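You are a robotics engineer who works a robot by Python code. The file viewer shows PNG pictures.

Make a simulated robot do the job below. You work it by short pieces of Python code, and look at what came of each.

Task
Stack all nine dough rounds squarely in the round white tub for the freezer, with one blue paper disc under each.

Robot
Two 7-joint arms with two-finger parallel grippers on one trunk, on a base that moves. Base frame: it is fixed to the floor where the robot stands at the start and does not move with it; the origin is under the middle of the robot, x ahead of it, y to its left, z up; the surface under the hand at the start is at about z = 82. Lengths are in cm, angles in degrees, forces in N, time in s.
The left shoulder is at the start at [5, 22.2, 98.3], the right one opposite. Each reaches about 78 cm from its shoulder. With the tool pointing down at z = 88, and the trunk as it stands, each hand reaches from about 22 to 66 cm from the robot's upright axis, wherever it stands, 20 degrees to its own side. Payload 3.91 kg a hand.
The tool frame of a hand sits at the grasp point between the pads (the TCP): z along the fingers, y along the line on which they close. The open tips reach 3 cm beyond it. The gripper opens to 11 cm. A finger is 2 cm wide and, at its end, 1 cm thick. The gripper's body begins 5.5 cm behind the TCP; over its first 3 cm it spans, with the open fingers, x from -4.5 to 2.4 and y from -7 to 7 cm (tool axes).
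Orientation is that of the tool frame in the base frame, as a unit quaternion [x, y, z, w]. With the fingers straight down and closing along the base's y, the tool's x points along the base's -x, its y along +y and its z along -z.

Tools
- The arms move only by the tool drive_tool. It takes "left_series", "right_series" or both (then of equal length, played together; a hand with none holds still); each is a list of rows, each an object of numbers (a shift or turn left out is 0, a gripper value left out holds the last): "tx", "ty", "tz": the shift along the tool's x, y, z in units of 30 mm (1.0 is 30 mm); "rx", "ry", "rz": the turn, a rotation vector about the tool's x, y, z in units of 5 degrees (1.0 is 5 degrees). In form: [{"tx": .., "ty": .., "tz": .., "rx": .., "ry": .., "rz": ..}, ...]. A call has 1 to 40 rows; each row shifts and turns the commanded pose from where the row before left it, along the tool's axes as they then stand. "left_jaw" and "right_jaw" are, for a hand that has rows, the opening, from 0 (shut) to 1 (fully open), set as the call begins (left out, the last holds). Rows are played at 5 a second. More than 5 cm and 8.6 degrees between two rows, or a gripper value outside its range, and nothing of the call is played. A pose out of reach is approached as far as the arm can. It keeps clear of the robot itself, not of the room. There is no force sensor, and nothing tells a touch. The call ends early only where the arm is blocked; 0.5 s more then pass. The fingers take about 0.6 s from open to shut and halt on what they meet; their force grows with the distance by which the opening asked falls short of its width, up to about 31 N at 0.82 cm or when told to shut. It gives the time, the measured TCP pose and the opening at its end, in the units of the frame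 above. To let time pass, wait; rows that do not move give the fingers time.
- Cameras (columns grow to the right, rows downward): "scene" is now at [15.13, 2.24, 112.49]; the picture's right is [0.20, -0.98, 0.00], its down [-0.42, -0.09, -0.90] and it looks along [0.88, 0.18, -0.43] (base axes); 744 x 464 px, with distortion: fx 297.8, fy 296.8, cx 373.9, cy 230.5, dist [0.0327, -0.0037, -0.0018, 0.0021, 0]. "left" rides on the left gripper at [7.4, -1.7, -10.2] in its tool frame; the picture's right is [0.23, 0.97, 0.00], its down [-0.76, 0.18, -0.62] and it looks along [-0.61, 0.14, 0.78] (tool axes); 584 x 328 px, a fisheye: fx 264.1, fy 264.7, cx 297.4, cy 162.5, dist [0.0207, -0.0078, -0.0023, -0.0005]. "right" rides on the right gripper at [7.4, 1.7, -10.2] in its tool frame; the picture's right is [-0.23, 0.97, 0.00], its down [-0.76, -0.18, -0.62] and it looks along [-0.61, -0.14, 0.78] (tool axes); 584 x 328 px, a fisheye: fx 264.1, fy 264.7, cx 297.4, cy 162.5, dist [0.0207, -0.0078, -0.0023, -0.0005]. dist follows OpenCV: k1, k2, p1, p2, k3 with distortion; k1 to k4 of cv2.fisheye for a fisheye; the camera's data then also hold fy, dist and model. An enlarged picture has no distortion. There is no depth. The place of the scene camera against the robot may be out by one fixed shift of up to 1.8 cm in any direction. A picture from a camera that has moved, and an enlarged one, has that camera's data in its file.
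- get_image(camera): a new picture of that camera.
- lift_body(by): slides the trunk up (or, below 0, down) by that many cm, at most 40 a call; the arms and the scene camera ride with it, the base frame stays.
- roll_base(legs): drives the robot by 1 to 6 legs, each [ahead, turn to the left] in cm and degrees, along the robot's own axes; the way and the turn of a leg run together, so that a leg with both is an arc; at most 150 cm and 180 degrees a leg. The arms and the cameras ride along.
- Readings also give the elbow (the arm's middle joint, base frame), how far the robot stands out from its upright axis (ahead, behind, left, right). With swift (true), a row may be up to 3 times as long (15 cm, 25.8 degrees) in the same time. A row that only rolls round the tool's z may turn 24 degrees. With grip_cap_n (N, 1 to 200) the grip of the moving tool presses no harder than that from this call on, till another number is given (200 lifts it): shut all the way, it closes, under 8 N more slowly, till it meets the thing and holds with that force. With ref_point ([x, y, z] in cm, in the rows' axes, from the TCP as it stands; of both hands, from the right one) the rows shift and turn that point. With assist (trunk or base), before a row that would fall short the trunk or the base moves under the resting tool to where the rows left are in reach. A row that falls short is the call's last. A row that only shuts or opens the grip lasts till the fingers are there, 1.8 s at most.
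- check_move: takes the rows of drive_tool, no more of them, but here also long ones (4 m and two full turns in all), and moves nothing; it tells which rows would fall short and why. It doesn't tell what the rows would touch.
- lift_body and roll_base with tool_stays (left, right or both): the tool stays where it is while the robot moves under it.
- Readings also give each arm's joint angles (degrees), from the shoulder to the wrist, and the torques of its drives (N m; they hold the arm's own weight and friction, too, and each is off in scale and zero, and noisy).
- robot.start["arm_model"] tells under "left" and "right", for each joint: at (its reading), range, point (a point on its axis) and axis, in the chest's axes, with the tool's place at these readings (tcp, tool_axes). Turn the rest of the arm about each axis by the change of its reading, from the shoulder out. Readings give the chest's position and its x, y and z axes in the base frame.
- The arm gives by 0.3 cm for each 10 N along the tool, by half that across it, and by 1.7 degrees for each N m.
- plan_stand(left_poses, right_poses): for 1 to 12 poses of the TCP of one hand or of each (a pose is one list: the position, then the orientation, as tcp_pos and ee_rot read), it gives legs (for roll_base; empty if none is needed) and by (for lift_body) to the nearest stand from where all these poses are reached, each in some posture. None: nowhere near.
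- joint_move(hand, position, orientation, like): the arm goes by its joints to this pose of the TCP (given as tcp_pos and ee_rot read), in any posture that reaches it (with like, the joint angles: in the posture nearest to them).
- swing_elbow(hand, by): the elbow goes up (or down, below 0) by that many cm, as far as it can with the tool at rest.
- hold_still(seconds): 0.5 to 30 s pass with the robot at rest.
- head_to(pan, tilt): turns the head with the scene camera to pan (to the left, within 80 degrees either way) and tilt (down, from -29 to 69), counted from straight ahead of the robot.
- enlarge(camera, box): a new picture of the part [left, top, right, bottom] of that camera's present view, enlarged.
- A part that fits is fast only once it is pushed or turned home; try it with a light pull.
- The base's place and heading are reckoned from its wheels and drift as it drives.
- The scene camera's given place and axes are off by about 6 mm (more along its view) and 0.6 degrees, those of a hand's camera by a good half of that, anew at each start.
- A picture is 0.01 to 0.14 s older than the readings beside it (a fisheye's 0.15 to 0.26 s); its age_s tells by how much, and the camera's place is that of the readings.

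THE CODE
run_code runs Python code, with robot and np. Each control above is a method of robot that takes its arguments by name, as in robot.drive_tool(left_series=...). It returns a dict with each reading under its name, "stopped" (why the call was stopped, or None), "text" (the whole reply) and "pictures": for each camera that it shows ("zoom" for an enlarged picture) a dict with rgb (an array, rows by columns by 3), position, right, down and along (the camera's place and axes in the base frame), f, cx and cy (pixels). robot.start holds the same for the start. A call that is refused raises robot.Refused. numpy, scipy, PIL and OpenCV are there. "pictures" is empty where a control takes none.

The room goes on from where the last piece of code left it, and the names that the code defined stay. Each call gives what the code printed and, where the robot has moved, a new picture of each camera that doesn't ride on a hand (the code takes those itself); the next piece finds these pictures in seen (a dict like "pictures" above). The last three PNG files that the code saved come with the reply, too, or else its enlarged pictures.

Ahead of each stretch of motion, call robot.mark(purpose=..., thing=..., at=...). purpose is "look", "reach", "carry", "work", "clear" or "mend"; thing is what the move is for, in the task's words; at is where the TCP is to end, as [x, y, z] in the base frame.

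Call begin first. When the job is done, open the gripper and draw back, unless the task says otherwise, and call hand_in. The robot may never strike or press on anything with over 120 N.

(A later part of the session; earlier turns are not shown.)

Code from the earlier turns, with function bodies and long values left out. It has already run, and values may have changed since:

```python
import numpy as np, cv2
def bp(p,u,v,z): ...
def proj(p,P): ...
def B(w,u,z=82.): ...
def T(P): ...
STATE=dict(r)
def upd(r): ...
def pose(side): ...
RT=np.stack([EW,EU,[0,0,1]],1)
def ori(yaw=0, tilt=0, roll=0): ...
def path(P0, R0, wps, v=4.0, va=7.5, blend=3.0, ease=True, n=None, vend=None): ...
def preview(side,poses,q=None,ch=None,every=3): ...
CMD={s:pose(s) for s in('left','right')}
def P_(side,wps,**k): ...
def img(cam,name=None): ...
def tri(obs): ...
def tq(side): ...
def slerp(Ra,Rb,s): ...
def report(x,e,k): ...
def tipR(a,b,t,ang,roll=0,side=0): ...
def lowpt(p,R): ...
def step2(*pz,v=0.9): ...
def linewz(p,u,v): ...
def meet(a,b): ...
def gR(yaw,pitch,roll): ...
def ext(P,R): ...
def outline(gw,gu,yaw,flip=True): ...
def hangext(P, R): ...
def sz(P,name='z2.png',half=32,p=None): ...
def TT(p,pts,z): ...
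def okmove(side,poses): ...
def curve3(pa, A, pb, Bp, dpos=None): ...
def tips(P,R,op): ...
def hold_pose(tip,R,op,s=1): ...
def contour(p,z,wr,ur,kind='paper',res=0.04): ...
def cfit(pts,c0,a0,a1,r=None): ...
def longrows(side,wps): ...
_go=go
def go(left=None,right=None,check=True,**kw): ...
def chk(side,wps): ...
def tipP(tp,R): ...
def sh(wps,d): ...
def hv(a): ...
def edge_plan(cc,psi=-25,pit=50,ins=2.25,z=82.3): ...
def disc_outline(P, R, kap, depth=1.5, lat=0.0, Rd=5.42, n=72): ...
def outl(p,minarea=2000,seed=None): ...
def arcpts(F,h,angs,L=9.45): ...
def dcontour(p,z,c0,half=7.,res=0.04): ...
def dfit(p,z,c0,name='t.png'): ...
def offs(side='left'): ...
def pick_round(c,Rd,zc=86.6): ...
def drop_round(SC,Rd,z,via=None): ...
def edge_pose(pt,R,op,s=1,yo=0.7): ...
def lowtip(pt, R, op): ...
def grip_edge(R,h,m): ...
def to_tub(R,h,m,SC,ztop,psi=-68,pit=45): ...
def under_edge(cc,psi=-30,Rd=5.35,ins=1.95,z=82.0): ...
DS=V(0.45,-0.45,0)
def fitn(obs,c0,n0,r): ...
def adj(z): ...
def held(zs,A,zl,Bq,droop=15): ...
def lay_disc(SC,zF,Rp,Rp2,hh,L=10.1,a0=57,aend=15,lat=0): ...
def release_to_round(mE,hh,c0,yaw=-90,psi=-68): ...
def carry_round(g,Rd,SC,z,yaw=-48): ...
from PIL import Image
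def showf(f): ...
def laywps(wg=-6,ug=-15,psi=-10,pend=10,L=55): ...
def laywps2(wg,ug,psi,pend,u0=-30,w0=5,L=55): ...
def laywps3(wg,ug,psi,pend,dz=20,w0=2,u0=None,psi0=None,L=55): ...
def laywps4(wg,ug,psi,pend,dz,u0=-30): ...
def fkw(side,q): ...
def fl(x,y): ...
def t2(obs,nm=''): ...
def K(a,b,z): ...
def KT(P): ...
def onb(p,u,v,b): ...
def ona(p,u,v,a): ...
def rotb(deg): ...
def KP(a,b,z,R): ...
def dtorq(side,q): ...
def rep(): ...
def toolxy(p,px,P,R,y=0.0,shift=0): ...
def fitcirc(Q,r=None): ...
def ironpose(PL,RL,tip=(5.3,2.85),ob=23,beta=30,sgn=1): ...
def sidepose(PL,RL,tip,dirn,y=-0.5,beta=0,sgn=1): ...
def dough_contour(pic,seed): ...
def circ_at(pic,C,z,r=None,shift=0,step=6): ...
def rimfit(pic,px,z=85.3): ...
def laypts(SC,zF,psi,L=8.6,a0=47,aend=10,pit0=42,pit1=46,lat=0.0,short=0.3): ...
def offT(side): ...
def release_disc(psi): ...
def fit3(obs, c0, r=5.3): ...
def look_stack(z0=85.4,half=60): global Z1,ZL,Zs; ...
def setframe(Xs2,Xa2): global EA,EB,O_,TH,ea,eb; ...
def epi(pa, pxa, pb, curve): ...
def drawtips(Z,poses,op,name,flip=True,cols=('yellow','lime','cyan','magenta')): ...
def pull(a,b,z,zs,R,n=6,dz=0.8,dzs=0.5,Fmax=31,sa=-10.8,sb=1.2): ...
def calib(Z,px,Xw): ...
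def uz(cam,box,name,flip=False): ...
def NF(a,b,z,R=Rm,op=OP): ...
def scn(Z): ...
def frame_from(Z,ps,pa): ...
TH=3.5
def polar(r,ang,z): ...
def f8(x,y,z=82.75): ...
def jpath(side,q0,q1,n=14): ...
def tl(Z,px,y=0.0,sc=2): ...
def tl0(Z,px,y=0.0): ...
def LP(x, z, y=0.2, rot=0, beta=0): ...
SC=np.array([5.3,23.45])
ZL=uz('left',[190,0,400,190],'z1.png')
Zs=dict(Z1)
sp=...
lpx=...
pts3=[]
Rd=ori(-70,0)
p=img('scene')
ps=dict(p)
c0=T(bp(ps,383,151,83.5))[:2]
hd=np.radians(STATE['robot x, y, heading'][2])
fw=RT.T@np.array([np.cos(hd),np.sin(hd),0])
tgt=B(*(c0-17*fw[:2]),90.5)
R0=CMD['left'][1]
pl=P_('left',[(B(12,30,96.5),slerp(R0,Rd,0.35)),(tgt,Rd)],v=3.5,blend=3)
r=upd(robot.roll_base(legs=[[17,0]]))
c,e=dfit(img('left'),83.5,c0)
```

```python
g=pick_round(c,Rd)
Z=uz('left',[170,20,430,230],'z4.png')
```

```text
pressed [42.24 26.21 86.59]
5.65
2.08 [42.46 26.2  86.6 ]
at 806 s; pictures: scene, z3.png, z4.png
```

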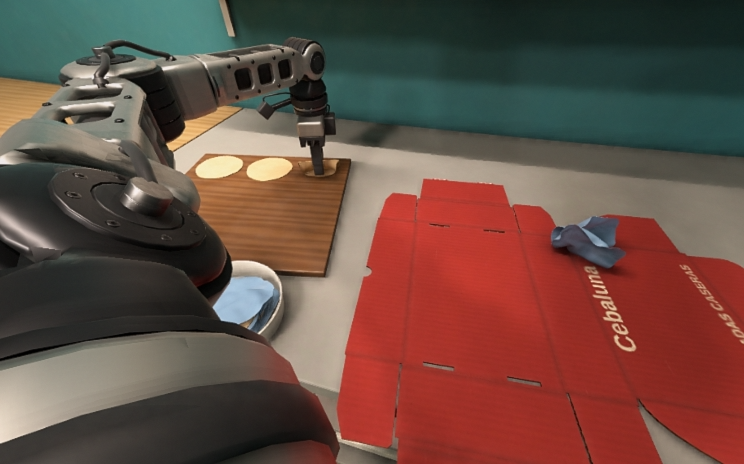

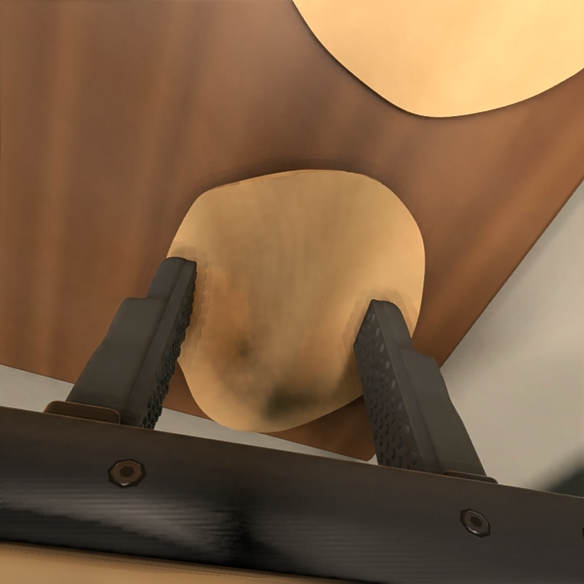

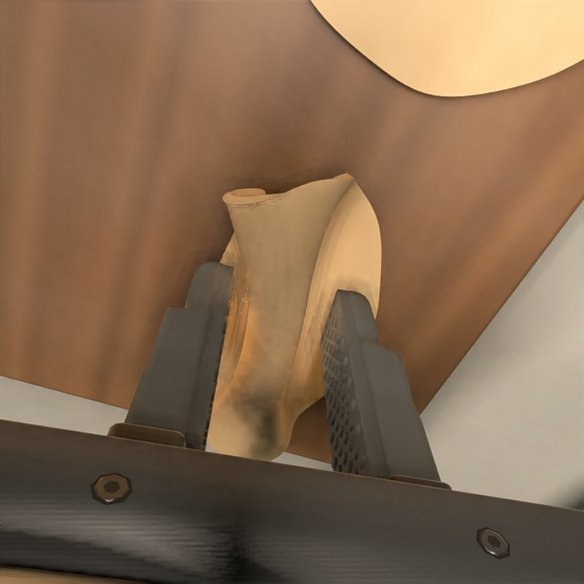

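```python
r=upd(robot.hold_still(seconds=0.5)); print(STATE['left_width'],T(pose('left')[0]))
Z=uz('left',[170,20,430,230],'z4.png')
```

```text
0.46 [42.49 26.2  86.61]
at 806 s; pictures: scene, z4.png
```

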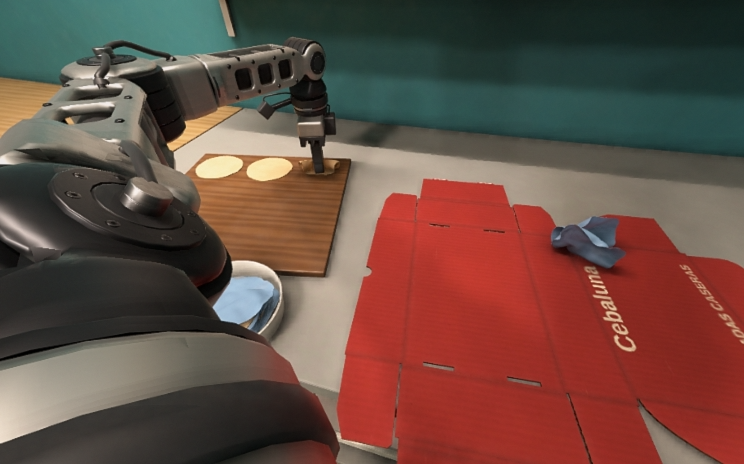

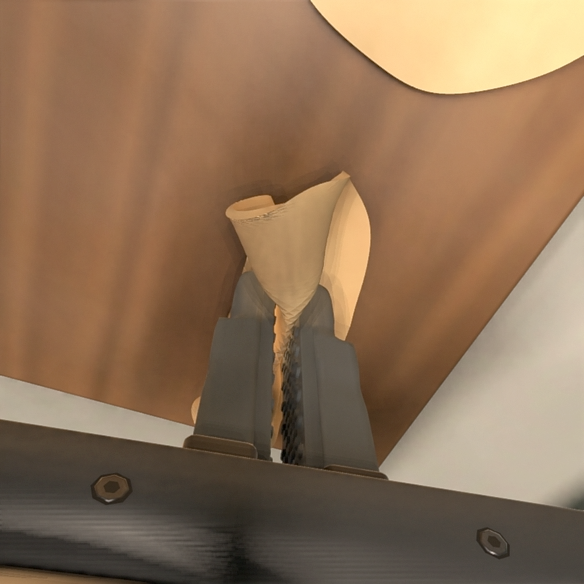

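```python
robot.mark(purpose='carry',thing='dough round',at=B(*SC,94.0).tolist())
gg=SC+17*fw[:2]+np.array([0.2,0.2]); dv=(gg-g)/np.linalg.norm(gg-g)
go(left=P_('left',[(B(*(g+1.3*dv),91.5),Rd),(B(*(g*0.4+gg*0.6),95.2),Rd),(B(*gg,95.2),Rd)],v=3.5,blend=2),quiet=True); print(STATE['left_width'])
r=upd(robot.roll_base(legs=[[-17,0]])); print(r['stopped'],STATE['robot x, y, heading'])
for s in CMD: CMD[s]=pose(s)
print(T(pose('left')[0]),STATE['left_width'])
look_stack(half=75)
```

```text
0.36
None [1.3, 11.17, -27.6]
[ 5.35 23.83 95.19] 0.36
at 811 s; pictures: scene, z0.png, z1.png
```

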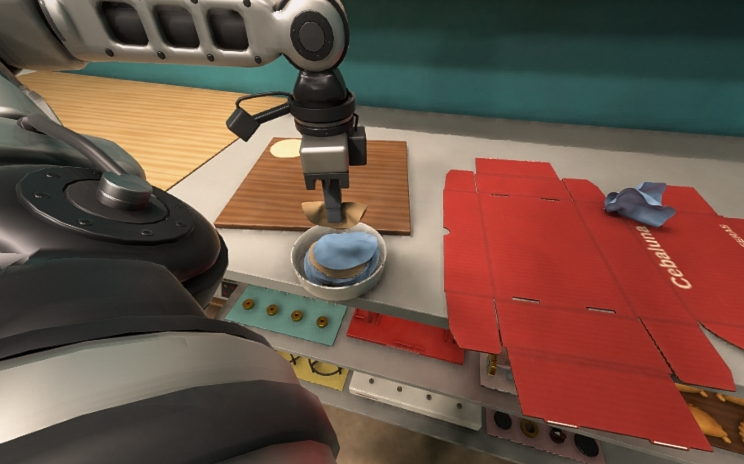

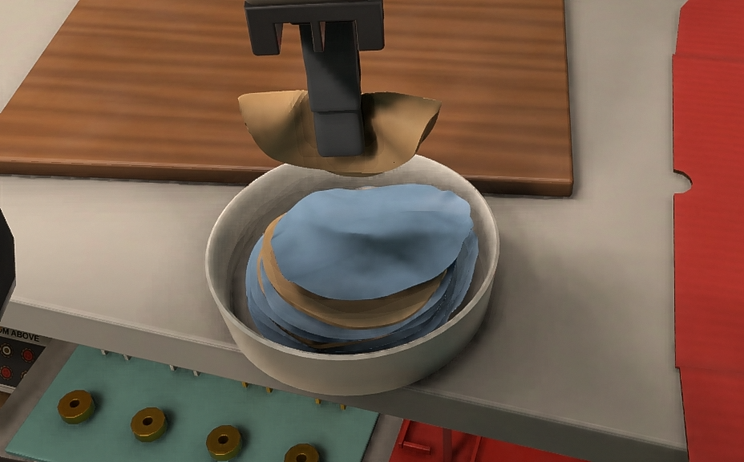

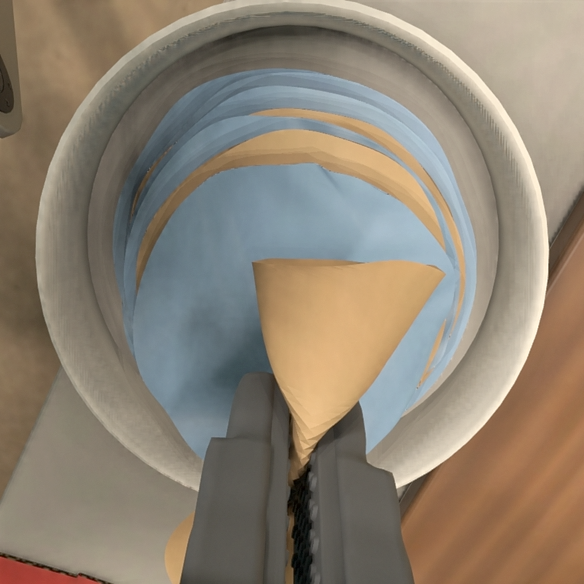

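```python
rimpx=[(206,256),(225,200),(280,165),(420,155),(470,187),(498,240),(485,295),(430,343),(350,359),(280,348),(225,305)]
Q=np.array([T(bp(Zs,u,v,85.3))[:2] for u,v in rimpx]); print(fitcirc(Q))
rl=[(37,260),(60,155),(130,60),(220,8),(400,22),(490,95),(540,190),(547,270),(520,370),(460,450),(150,462),(70,385)]
print(fitcirc(np.array([T(bp(ZL,u,v,85.3))[:2] for u,v in rl])))
print([T(bp(ZL,u,v,84.8))[:2].round(1) for u,v in [(137,270),(175,190),(240,142),(300,129),(380,155),(430,205),(447,245)]])
print(fitcirc(np.array([T(bp(ZL,u,v,84.8))[:2] for u,v in [(137,270),(175,190),(240,142),(300,129),(380,155),(430,205),(447,245),(440,340),(420,385)]]),5.07))
```

```text
(array([ 5.32, 23.83,  7.46]), array([-0.05,  0.31,  0.02, -0.  , -0.22, -0.07,  0.13,  0.25, -0.  , -0.09, -0.28]))
(array([ 5.32, 23.64,  7.41]), array([ 0.03, -0.05, -0.05,  0.02,  0.02, -0.01,  0.02, -0.01, -0.03,  0.04, -0.12,  0.13]))
[array([ 0.9, 22. ]), array([ 0.8, 24.6]), array([ 1.8, 26.6]), array([ 2.9, 27.7]), array([ 5. , 28.4]), array([ 7. , 28.1]), array([ 8.1, 27.6])]
(array([ 5.47, 23.23,  5.3 ]), array([-0.34, -0.25, -0.06,  0.08,  0.08,  0.06, -0.01, -0.32, -0.29]))
at 811 s; pictures: none, as the robot has not moved
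```

```python
SC=np.array([5.35,23.5])
go(left=P_('left',[(B(*(SC-np.array([0.05,0.1])),93.6),Rd)],v=1.5),quiet=True); print(T(pose('left')[0]))
robot.mark(purpose='clear',thing='dough round',at=B(*SC,93.6).tolist())
go(left=[CMD['left']]*4,lj=5,quiet=True); print(STATE['left_width'])
look_stack()
```

```text
[ 5.41 23.39 93.55]
5.03
at 814 s; pictures: scene, z0.png, z1.png
```

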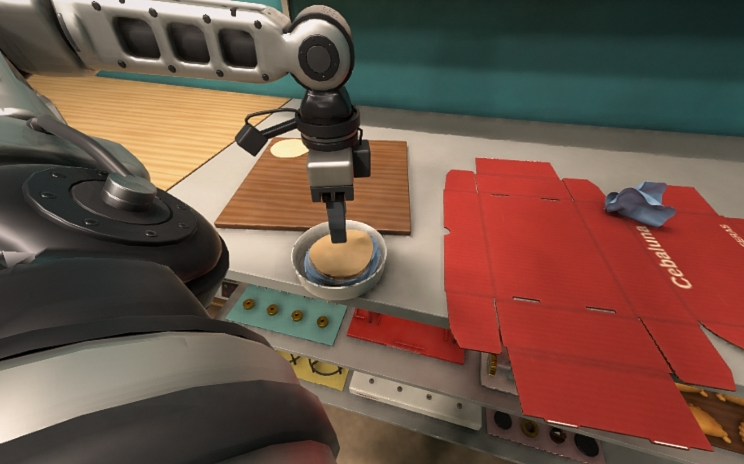

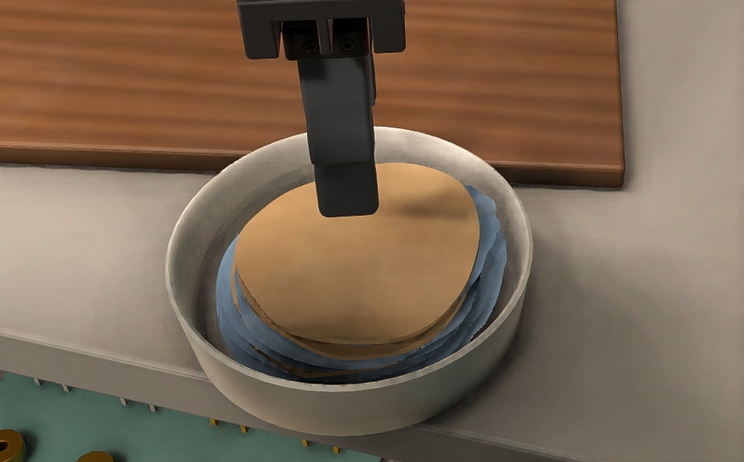

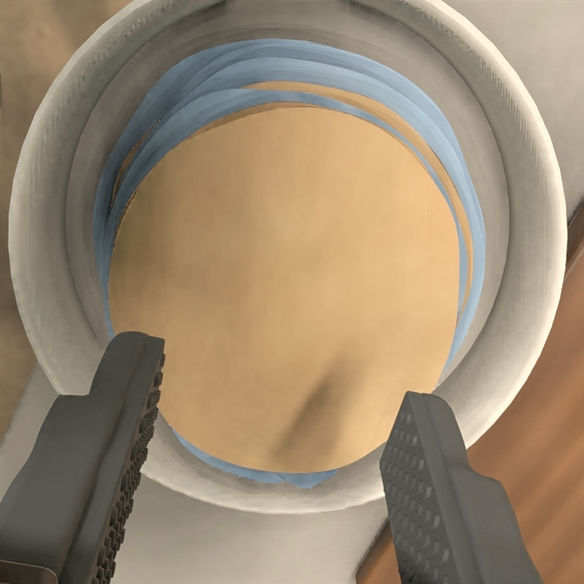

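```python
p=img('scene')
Za=sz(B(2.0,25.5,84.8),'z0.png',half=22,p=p)
L=img('left'); u,v=proj(L,B(3.0,27.5,85))[0]
Zb=uz('left',[u-45,max(v-45,0),u+45,v+45],'z1.png')
print(fit3([(Zs,[(236,260),(250,222),(300,185),(400,163),(455,178),(479,225),(465,285),(425,330),(360,344),(290,328),(248,295)]),(ZL,[(110,280),(135,190),(200,133),(300,107),(390,135),(445,200),(459,280),(448,360),(300,472),(220,460),(180,432)])],[5.3,23.4,85.1],5.07))
```

```text
(array([ 5.42, 23.33, 85.12, -0.03,  0.06]), 0.15)
at 814 s; pictures: z0.png, z1.png
```

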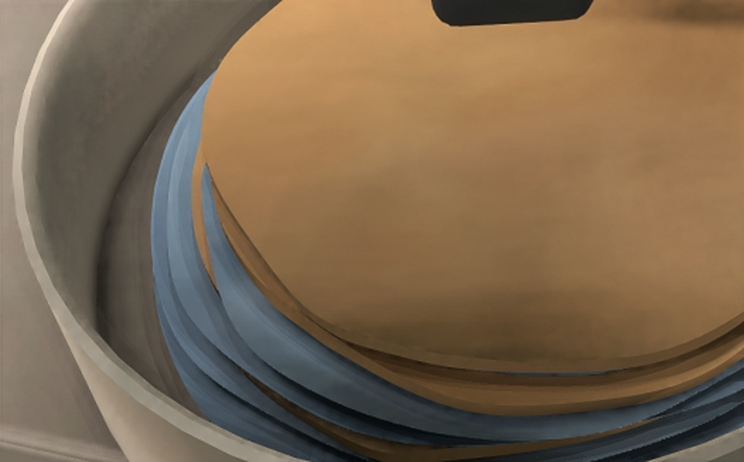

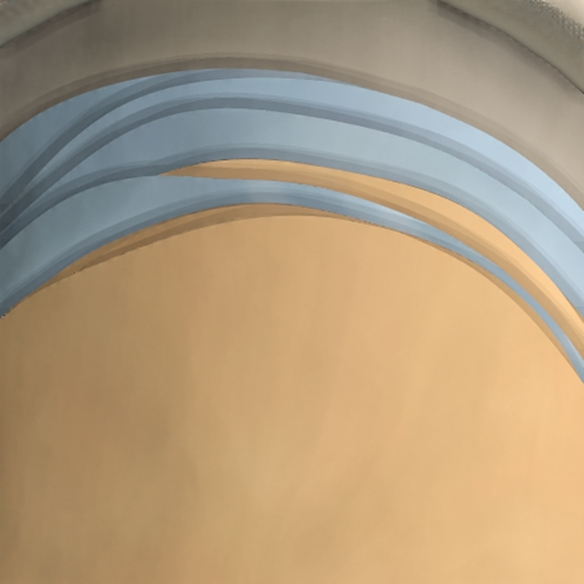

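```python
robot.mark(purpose='mend',thing='blue paper disc stuck through the box blank',at=list(map(float,K(2,4,88))))
r=upd(robot.roll_base(legs=[[17,0]])); print(r['stopped'],STATE['robot x, y, heading'])
r=upd(robot.head_to(pan=12,tilt=36))
for s in CMD: CMD[s]=pose(s)
print(T(pose('left')[0]),T(pose('right')[0]),STATE['left_joint angles'],STATE['right_joint angles'])
Zs=sz(K(-2,0,83),'s.png',half=50)
Zs2=sz(K(0,3,85),'s2.png',half=27)
p=img('right'); Image.fromarray(p['rgb']).resize((1168,656)).save('r.png')
```

```text
None [16.21, 3.68, -27.9]
[18.4  12.58 93.51] [  5.79 -38.6   99.15] [49.7, 110.1, -45.6, 135.5, 103.1, -84.8, 0.6] [113.4, 38.6, -125.8, 82.6, -3.9, 60.5, -93.4]
at 817 s; pictures: scene, s.png, s2.png, r.png
```

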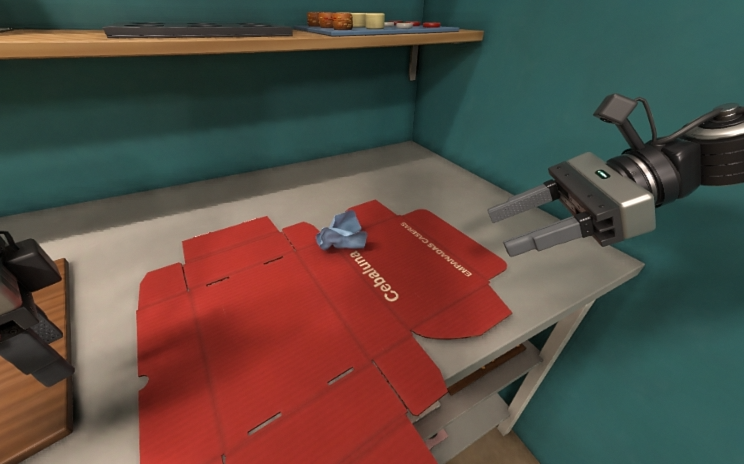

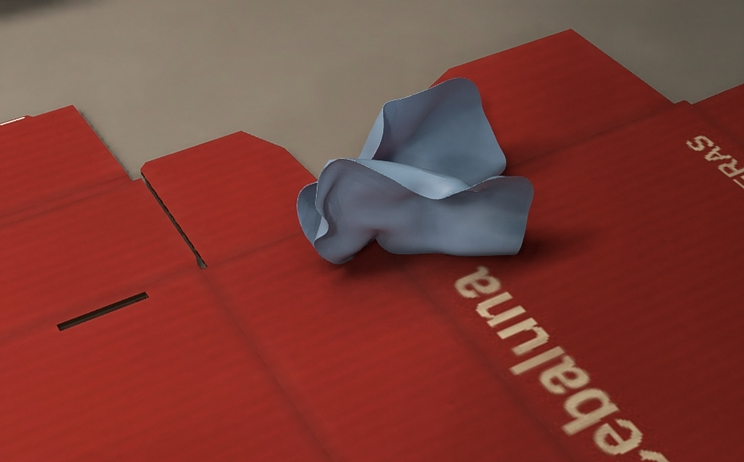

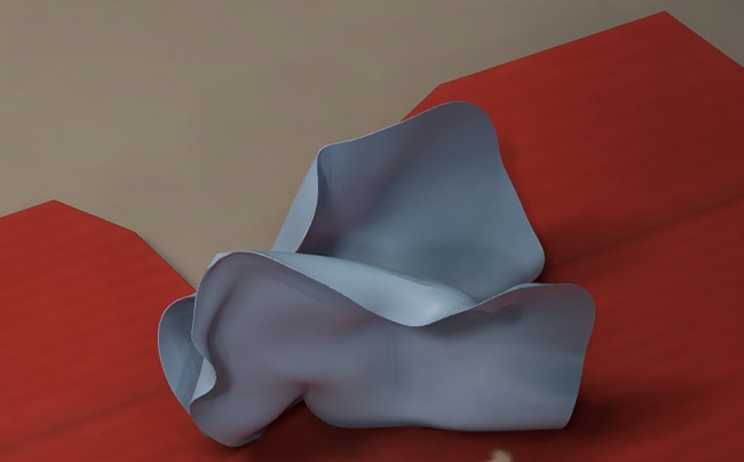

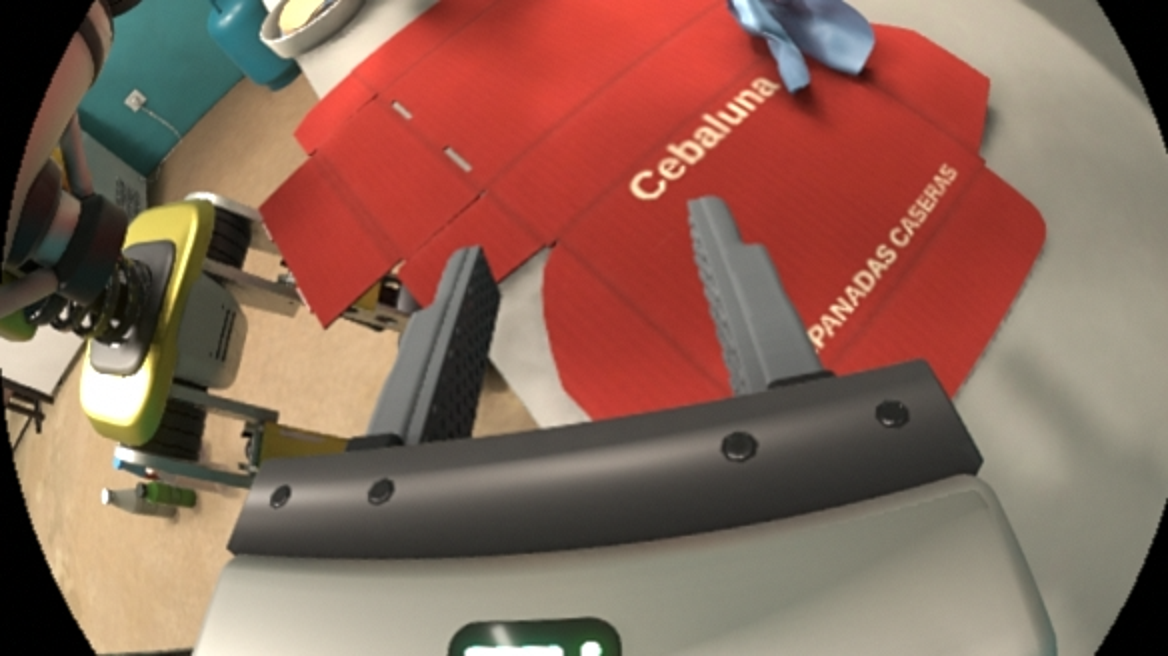

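```python
frame_from(Zs,(202,266),(487,268))
Rs3=gR(8,66,90)
wr=[KP(-12,12,92,gR(35,52,90))]
pr=P_('right',wr,v=3.5); preview('right',pr); print(chk('right',pr))
print(chk('right',pr+path(*pr[-1],[KP(-11.5,6,85,Rs3),KP(-11.5,6,80.5,Rs3)],v=2.5)))
Rl=ori(TH-100,35)
pl=P_('left',[KP(6,-8,94,ori(-90,25)),KP(7,2,90,Rl)],v=3.5); preview('left',pl); print(chk('left',pl))
print(chk('left',pl+path(*pl[-1],[KP(1,7.5,83.5,Rl),KP(9,5,84,Rl)],v=2.5)))
```

```text
z 83.44999999999993
O [ 33.02 -22.54] TH 2.922856295561928
0 [  6.8 -38.4  98.8] [ 114.   37. -126.   82.   -4.   59.  -92.] 0.0 elbow [-29. -48. 117.]
3 [ 16.2 -36.9  95.7] [ 116.   17. -135.   72.   -6.   44.  -72.] 0.0 elbow [-20. -43. 119.]
5 [ 20.1 -36.2  94.4] [ 116.    6. -140.   64.   -6.   42.  -62.] 0.0 elbow [-16. -39. 119.]
every row is in reach
every row is in reach
0 [19.1 11.7 93.6] [ 49. 107. -44. 134. 103. -86.   1.] 0.0 elbow [  8.  39. 114.]
3 [25.4  3.8 94.6] [ 53.  83. -39. 118.  95. -96.  -2.] 0.0 elbow [ 16.  33. 106.]
6 [31.8 -4.3 95.6] [ 62.  64. -41.  99.  86. -98. -13.] 0.0 elbow [ 20.  25. 102.]
9 [ 38.  -12.5  96.4] [ 71.  48. -44.  75.  81. -94. -29.] 0.0 elbow [ 22.  16. 102.]
12 [ 40.1 -21.4  92.9] [ 72.  33. -45.  52.  80. -83. -46.] 0.0 elbow [ 22.   9. 101.]
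13 [ 40.3 -22.5  92.5] [ 73.  31. -45.  49.  80. -82. -48.] 0.0 elbow [ 21.   8. 101.]
every row is in reach
every row is in reach
at 817 s; pictures: scene
```

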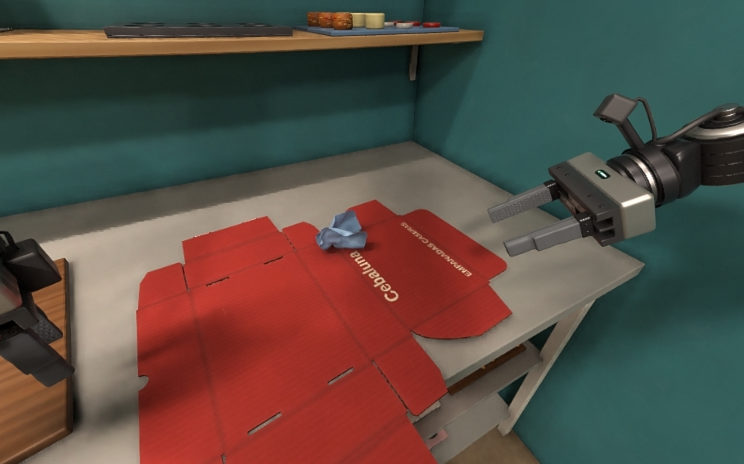

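```python
pr=path(*CMD['right'],wr,v=3.5,n=len(pl))
go(left=pl,right=pr,lj=3.5,rj=6,quiet=True)
pL=img('left'); Image.fromarray(pL['rgb'][::-1,::-1]).resize((1168,656)).save('l.png')
pR=img('right'); u,v=proj(pR,K(0,3,84.5))[0]; print(u,v)
Zr=uz('right',[u-55,v-55,u+55,v+55],'r.png'); Image.open('r.png').resize((876,876),Image.BICUBIC).save('r.png')
u,v=proj(pL,K(0,3,84.5))[0]; print(u,v)
Zl=uz('left',[u-65,v-65,u+65,v+65],'l2.png',flip=True); Image.open('l2.png').resize((876,876),Image.BICUBIC).save('l2.png')
```

```text
270.8859481872335 -8.408724816285883
216.9768615653961 48.83218676901518
at 820 s; pictures: scene, l.png, r.png, l2.png
```

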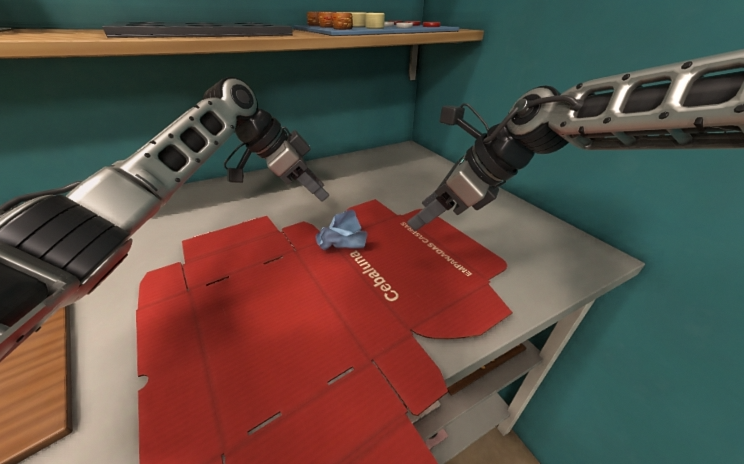

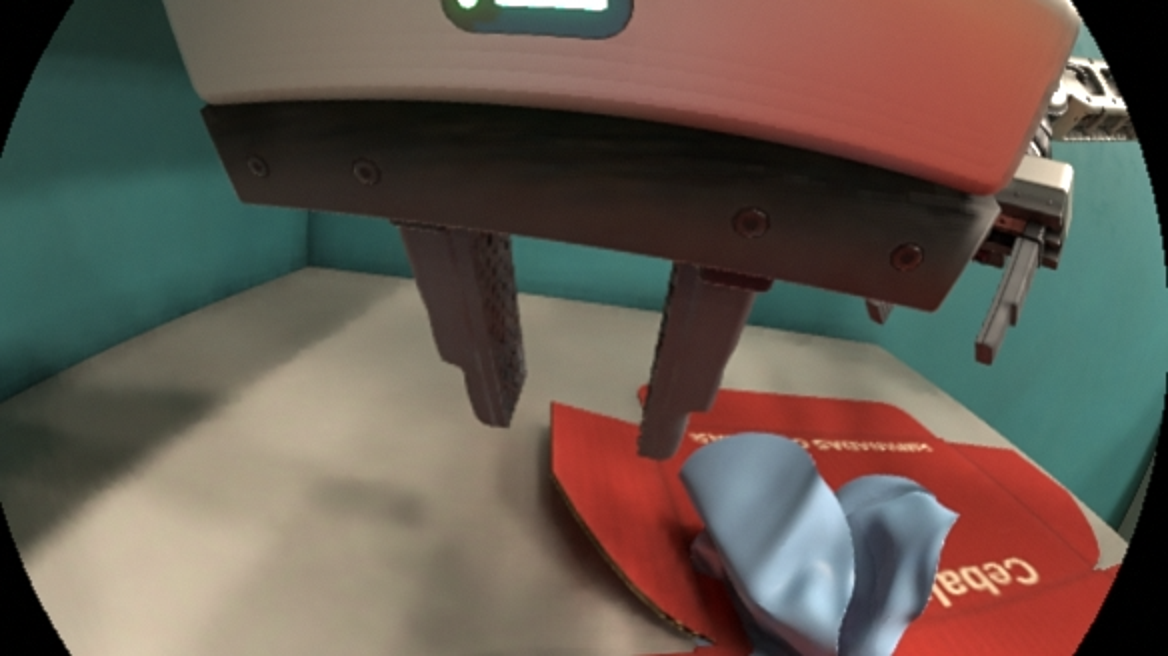

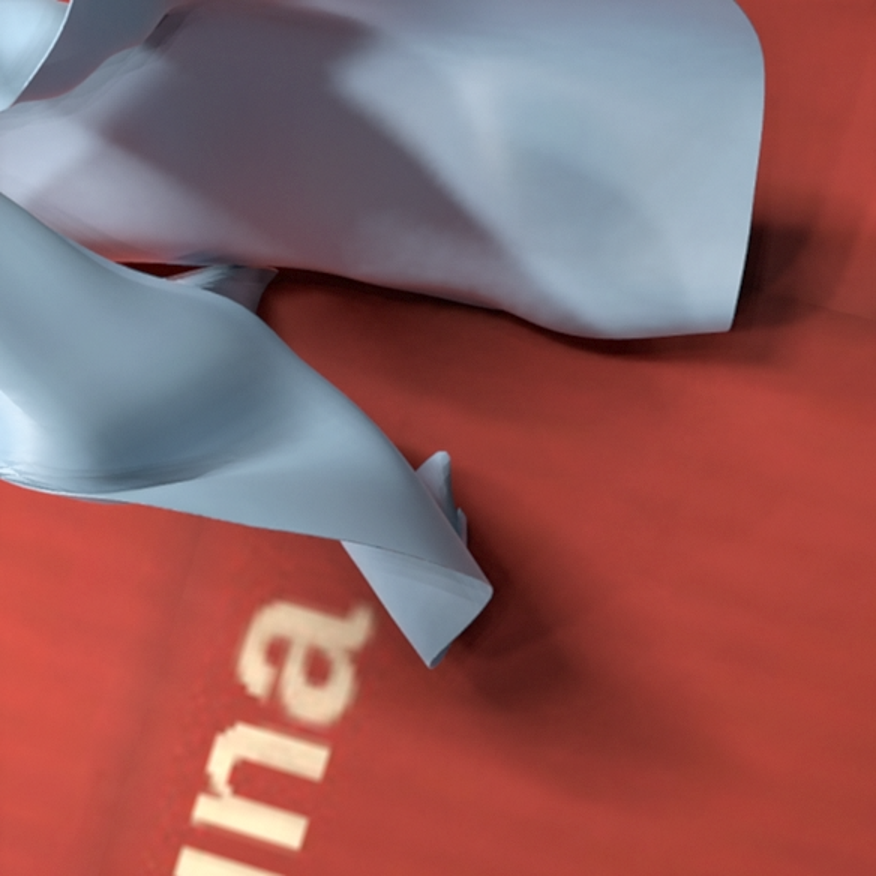

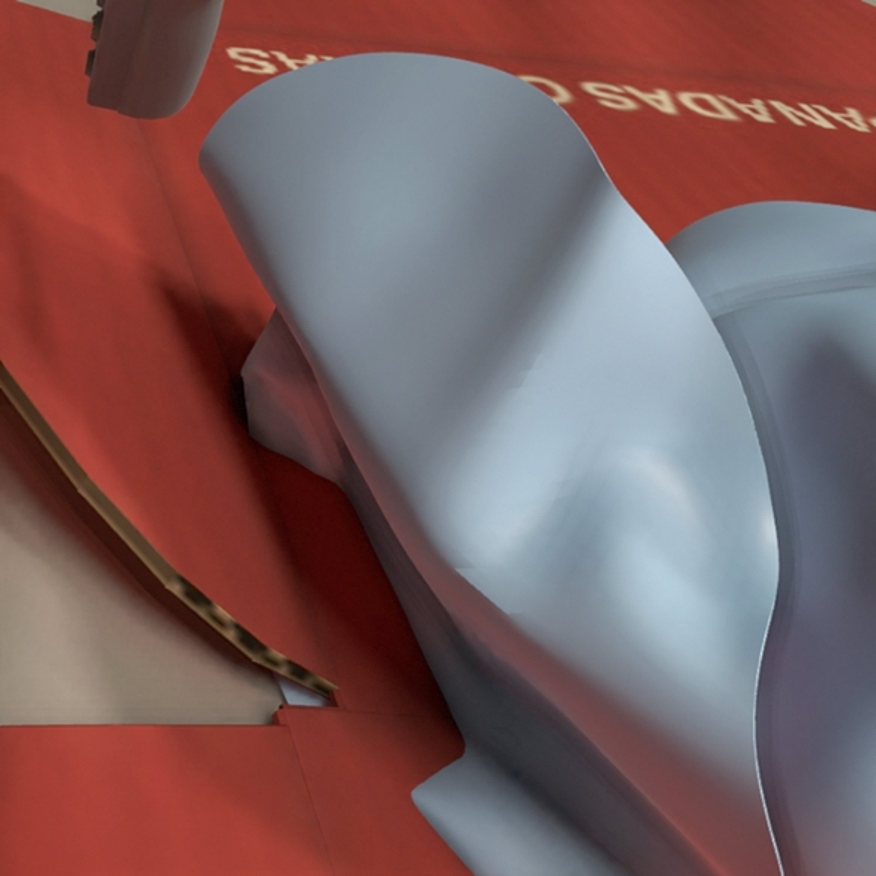

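```python
def fl15(x,y): return (583.5-x/1.5,583.5-y/1.5)
print('triangulate lid corner, a-tail etc')
Zs=sz(K(-2,0,83),None,half=50); Zs2=sz(K(0,3,85),'s2.png',half=27)
X,e=tri([(Zs,487,268),(Zr,370/1.5,607/1.5)]); print('a tail',KT(X).round(2),e)
X,e=tri([(Zs,571,30),(pL,583.5-552/2,327.5-402/2)]); print('flap corner',KT(X).round(2),e)
X,e=tri([(Zs,692,103),(pL,583.5-640/2,327.5-414/2)]); print('lid corner',KT(X).round(2),e)
for z in (82.6,83.0):
    print('z',z)
    for nm,xy in dict(apex=(338,690),lc=(285,708),k1=(255,655),k2=(178,575),k3=(85,478),r_right=(250,435),r_mid=(342,484),r_left=(465,750),crease=(200,300)).items(): print(' L',nm,KT(bp(Zl,*fl15(*xy),z)).round(2))
    for nm,xy in dict(atail=(370,607),n9=(275,270),n9b=(255,312),e8a=(300,270),e8b=(500,310),e8c=(730,330),c9=(443,452),c9b=(432,665),crease=(850,318)).items(): print(' R',nm,KT(bp(Zr,xy[0]/1.5,xy[1]/1.5,z)).round(2))
print(KT(np.array(Zr['position'])),KT(np.array(Zl['position'])))
```

```text
triangulate lid corner, a-tail etc
a tail [-5.13  3.43 82.26] [[-8.9, -6.6], [7.4, 23.9]]
flap corner [ 7.19 15.78 83.91] [[0.6, -4.1], [-0.4, -1.8]]
lid corner [ 1.23 19.42 81.82] [[2.1, -9.5], [-0.9, -3.7]]
z 82.6
 L apex [ 0.71  0.53 82.6 ]
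 L lc [ 1.43  0.22 82.6 ]
 L k1 [ 1.63  0.88 82.6 ]
 L k2 [ 2.4   1.91 82.6 ]
 L k3 [ 3.46  3.34 82.6 ]
 L r_right [ 0.87  4.51 82.6 ]
 L r_mid [-0.29  3.77 82.6 ]
 L r_left [-0.61 -0.05 82.6 ]
 L crease [ 1.05  7.49 82.6 ]
 R atail [-4.83  3.24 82.6 ]
 R n9 [-0.95  0.24 82.6 ]
 R n9b [-1.57  0.17 82.6 ]
 R e8a [-0.84  0.58 82.6 ]
 R e8b [-0.52  3.52 82.6 ]
 R e8c [ 0.15  6.65 82.6 ]
 R c9 [-2.55  3.46 82.6 ]
 R c9b [-5.29  4.38 82.6 ]
 R crease [ 0.76  8.14 82.6 ]
z 83.0
 L apex [ 0.9   0.19 83.  ]
 L lc [ 1.6  -0.11 83.  ]
 L k1 [ 1.8   0.52 83.  ]
 L k2 [ 2.54  1.53 83.  ]
 L k3 [ 3.57  2.92 83.  ]
 L r_right [ 1.06  4.06 83.  ]
 L r_mid [-0.07  3.33 83.  ]
 L r_left [-0.38 -0.38 83.  ]
 L crease [ 1.23  6.95 83.  ]
 R atail [-4.97  3.43 83.  ]
 R n9 [-1.14  0.47 83.  ]
 R n9b [-1.75  0.4  83.  ]
 R e8a [-1.04  0.81 83.  ]
 R e8b [-0.73  3.7  83.  ]
 R e8c [-0.07  6.78 83.  ]
 R c9 [-2.72  3.64 83.  ]
 R c9b [-5.42  4.55 83.  ]
 R crease [ 0.54  8.24 83.  ]
[-13.12  14.54 107.04] [  7.42 -11.66  96.85]
at 820 s; pictures: s2.png
```

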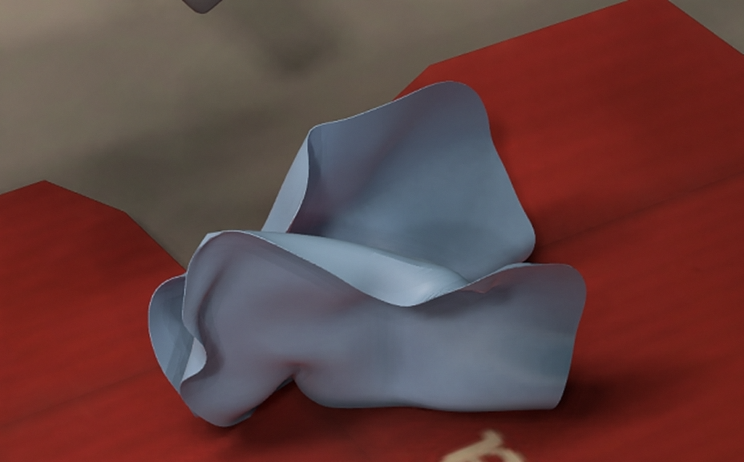

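```python
Zr=uz('right',[170,0,350,10],'r.png'); Image.open('r.png').resize((1168,1168),Image.BICUBIC).save('r.png')
```

```text
at 820 s; pictures: r.png
```

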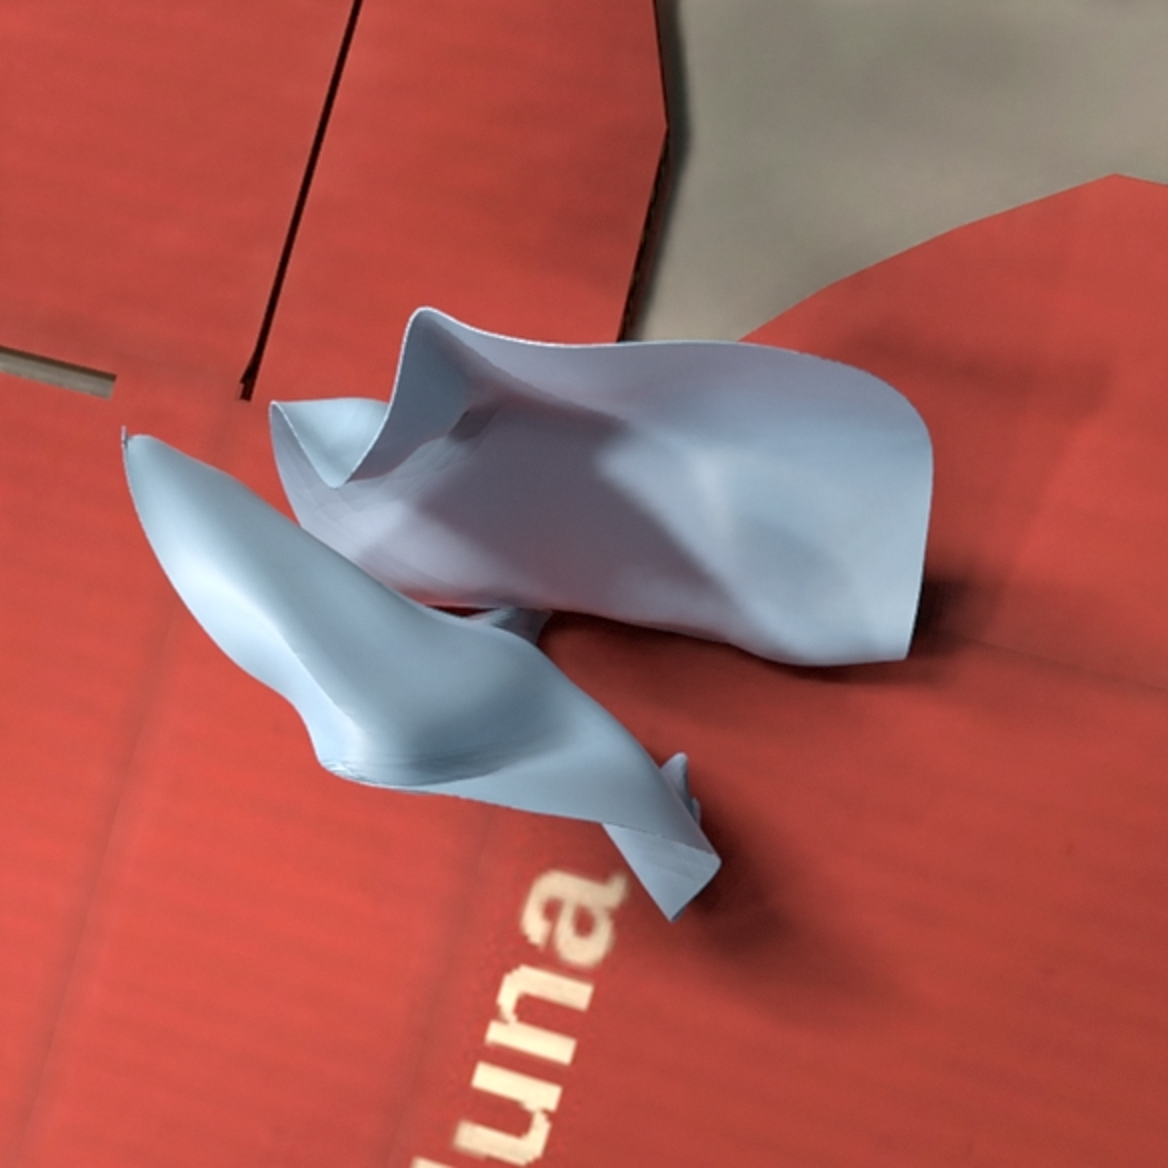

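```python
rimR=np.array([(272,403),(335,488),(385,415),(405,335),(425,310),(490,338),(600,346),(740,342),(830,360),(900,395),(932,450),(928,550),(908,657),(800,665),(740,645)])/2
for xy in [(782,870),(757,720),(778,570),(750,400),(690,280),(610,180),(560,105),(480,65),(380,52),(280,78),(220,120),(200,160)]:
    X,e=epi(Zl,fl15(*xy),Zr,rimR); print(xy,KT(X).round(2),e,(proj(Zr,X)[0]*2).round())
Zs2c,sh=calib(Zs,[(202,266),(487,268),(692,103)],[bp(Zr,245/2,398/2,82.6),bp(Zr,625/2,877/2,82.6),bp(pL,583.5-640/2,327.5-414/2,82.6)]); print(sh)
print(KT(bp(Zr,245/2,398/2,82.6)),KT(bp(Zr,625/2,877/2,82.6)),KT(bp(pL,583.5-640/2,327.5-414/2,82.6)))
Zs2c=dict(Zs2); Zs2c['position']=np.array(Zs2['position'])+RT@sh
for xy in [(312,128),(380,105),(450,81),(485,105),(500,170),(534,240),(525,262)]:
    X,e=epi(Zs2c,xy,Zr,rimR); print('S',xy,KT(X).round(2),e,(proj(Zr,X)[0]*2).round())
```

```text
(782, 870) [-1.01 -3.47 85.96] 23.0 [265. 407.]
(757, 720) [-1.63 -2.26 86.05] 0.4 [316. 463.]
(778, 570) [-2.23 -1.22 86.78] 0.4 [337. 484.]
(750, 400) [-2.24 -0.18 87.88] 1.9 [363. 447.]
(690, 280) [-1.75  0.56 88.72] 0.3 [394. 379.]
(610, 180) [-1.18  1.51 89.25] 0.5 [454. 323.]
(560, 105) [-3.13  6.12 87.72] 0.7 [746. 647.]
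(480, 65) [-2.63  7.75 87.42] 0.4 [870. 660.]
(380, 52) [ 0.07  5.29 88.62] 0.6 [762. 346.]
(280, 78) [ 0.9   6.61 87.35] 0.1 [889. 390.]
(220, 120) [ 1.59  6.48 86.51] 13.9 [905. 387.]
(200, 160) [ 1.9   6.25 85.97] 5.3 [902. 392.]
[0.58 0.2  0.58]
[ 0.96 -6.78 82.6 ] [-4.87  3.27 82.6 ] [ 1.55 18.85 82.6 ]
S (312, 128) [-0.99  1.06 89.77] 60.1 [411. 263.]
S (380, 105) [-2.    2.1  90.82] 25.0 [419. 290.]
S (450, 81) [-2.79  3.3  91.63] 0.3 [457. 324.]
S (485, 105) [-5.15  2.91 92.44] 0.3 [319. 466.]
S (500, 170) [ 1.62  6.71 85.6 ] 0.3 [925. 439.]
S (534, 240) [ 0.45  6.96 84.1 ] 0.3 [921. 587.]
S (525, 262) [ 0.61  6.78 83.4 ] 0.2 [918. 603.]
at 820 s; pictures: none, as the robot has not moved
```

```python
Rg8=ori(TH-90,18)
pr=P_('right',[KP(-11.5,7,85.5,Rs3),KP(-11.5,6.5,83.2,Rs3)],v=2.5,blend=1)
pl=path(*CMD['left'],[KP(4.5,7.5,90.3,slerp(Rl,Rg8,0.7)),KP(0.9,8.2,88.5,Rg8)],v=2.0,blend=1.5)
print(chk('left',pl+path(*pl[-1],[KP(0.8,7,83.3,Rg8),KP(5,4.5,83.5,ori(TH-90,22)),KP(10,3,84,ori(TH-90,32))],v=2)))
go(left=pl,right=pr,lj=4.2,quiet=True)
T0l=tq('left').copy(); T0r=tq('right').copy()
_go(right=P_('right',[KP(-11.5,6.5,81.0,Rs3)],v=0.7),quiet=True); rep(); print(STATE['right_joint angles'])
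def lookLR(c=(0,4,84.5),hl=65,hr=75):
    global Zl,Zr,Zs2
    pL=img('left'); u,v=proj(pL,K(*c))[0]
    def box(u,v,h): return [u-h,v-h,u+h,v+h] if v>h else [u-h,0,u+h,max(2*v,10)]
    Zl=uz('left',box(u,v,hl),'l2.png',flip=True); Image.open('l2.png').resize((876,876),Image.BICUBIC).save('l2.png')
    pR=img('right'); u,v=proj(pR,K(*c))[0]; h=hr+max(0,-v)
    Zr=uz('right',box(u,v,h),'r2.png'); Image.open('r2.png').resize((876,876),Image.BICUBIC).save('r2.png')
    Zs2=sz(K(*c),'s2.png',half=32)
lookLR()
```

```text
every row is in reach
L tip [ 0.5   8.2  88.75] off [-0.4   0.01  0.24] w 4.24 F [-0.3 -0.8  1.1] | R off [-0.14 -0.07  1.64] F [ 1.   1.3 19.3]
[107.7, -3.2, -131.1, 69.7, -59.8, 36.1, 11.4]
at 824 s; pictures: scene, l2.png, r2.png, s2.png
```

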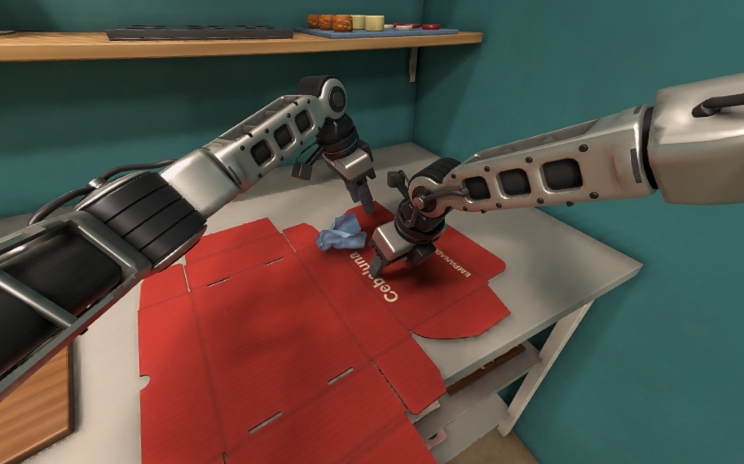

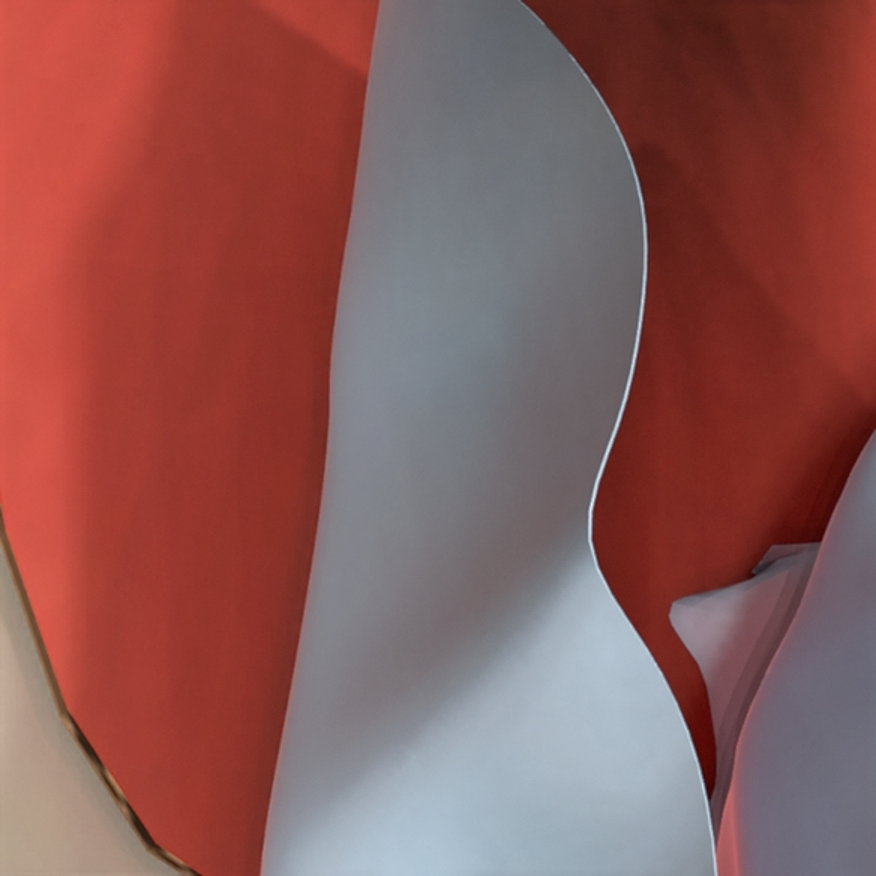

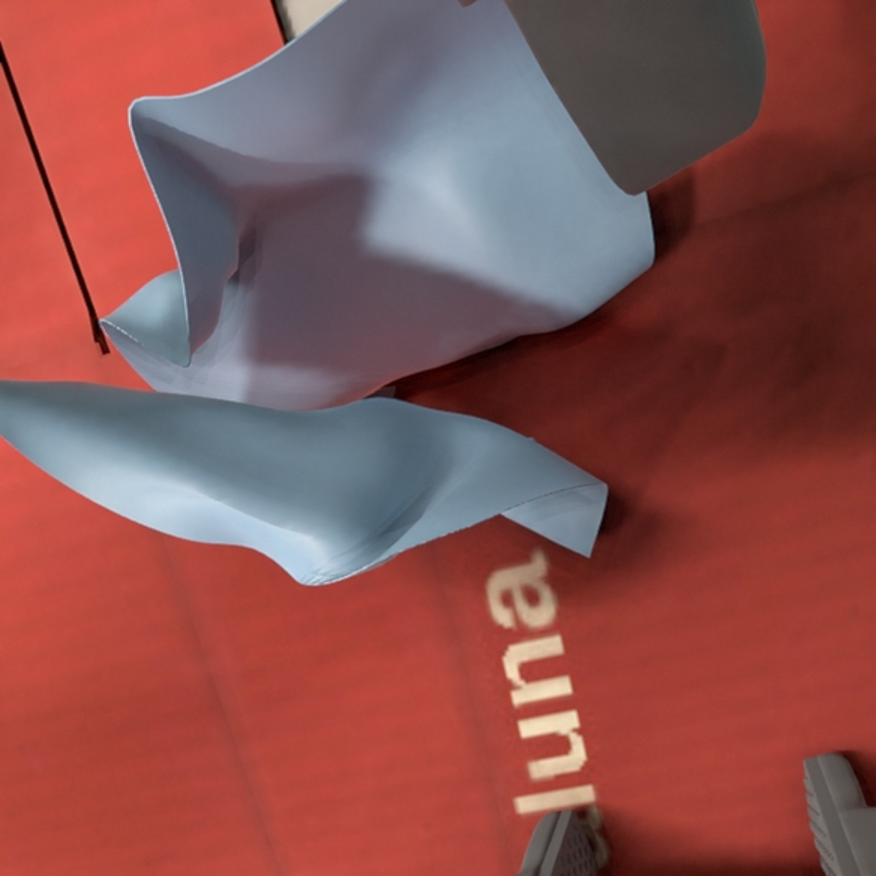

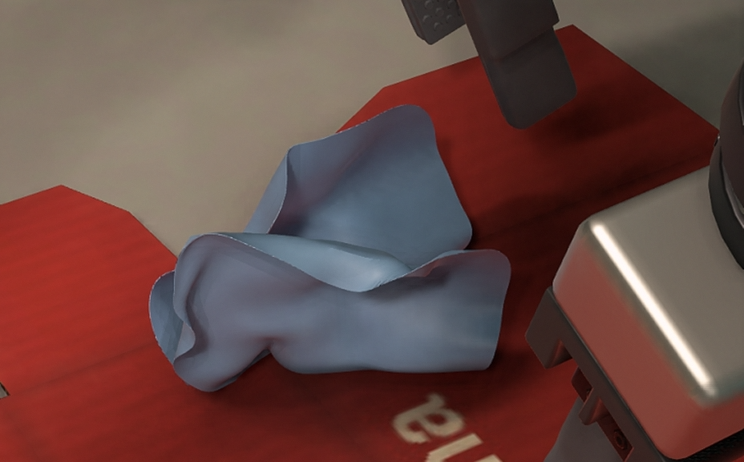

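```python
Zl=uz('left',[170,0,420,200],'l2.png',flip=True)
drawtips(Zl,[KP(0.8,8.2,86,Rg8),KP(0.8,7.0,83.3,Rg8)],4.2,'a.png')
drawtips(Zr,[KP(0.8,8.2,86,Rg8),KP(0.8,7.0,83.3,Rg8)],4.2,'b.png',flip=False)
print(KT(bp(Zr,540/1.5,550/1.5,82.6)), KT(bp(Zr,104/1.5,352/1.5,82.6)), KT(bp(Zr,653/1.5,262/1.5,83.1)))
```

```text
[-4.9   3.35 82.6 ] [ 0.77 -6.45 82.6 ] [-0.19  6.86 83.1 ]
at 824 s; pictures: l2.png, a.png, b.png
```

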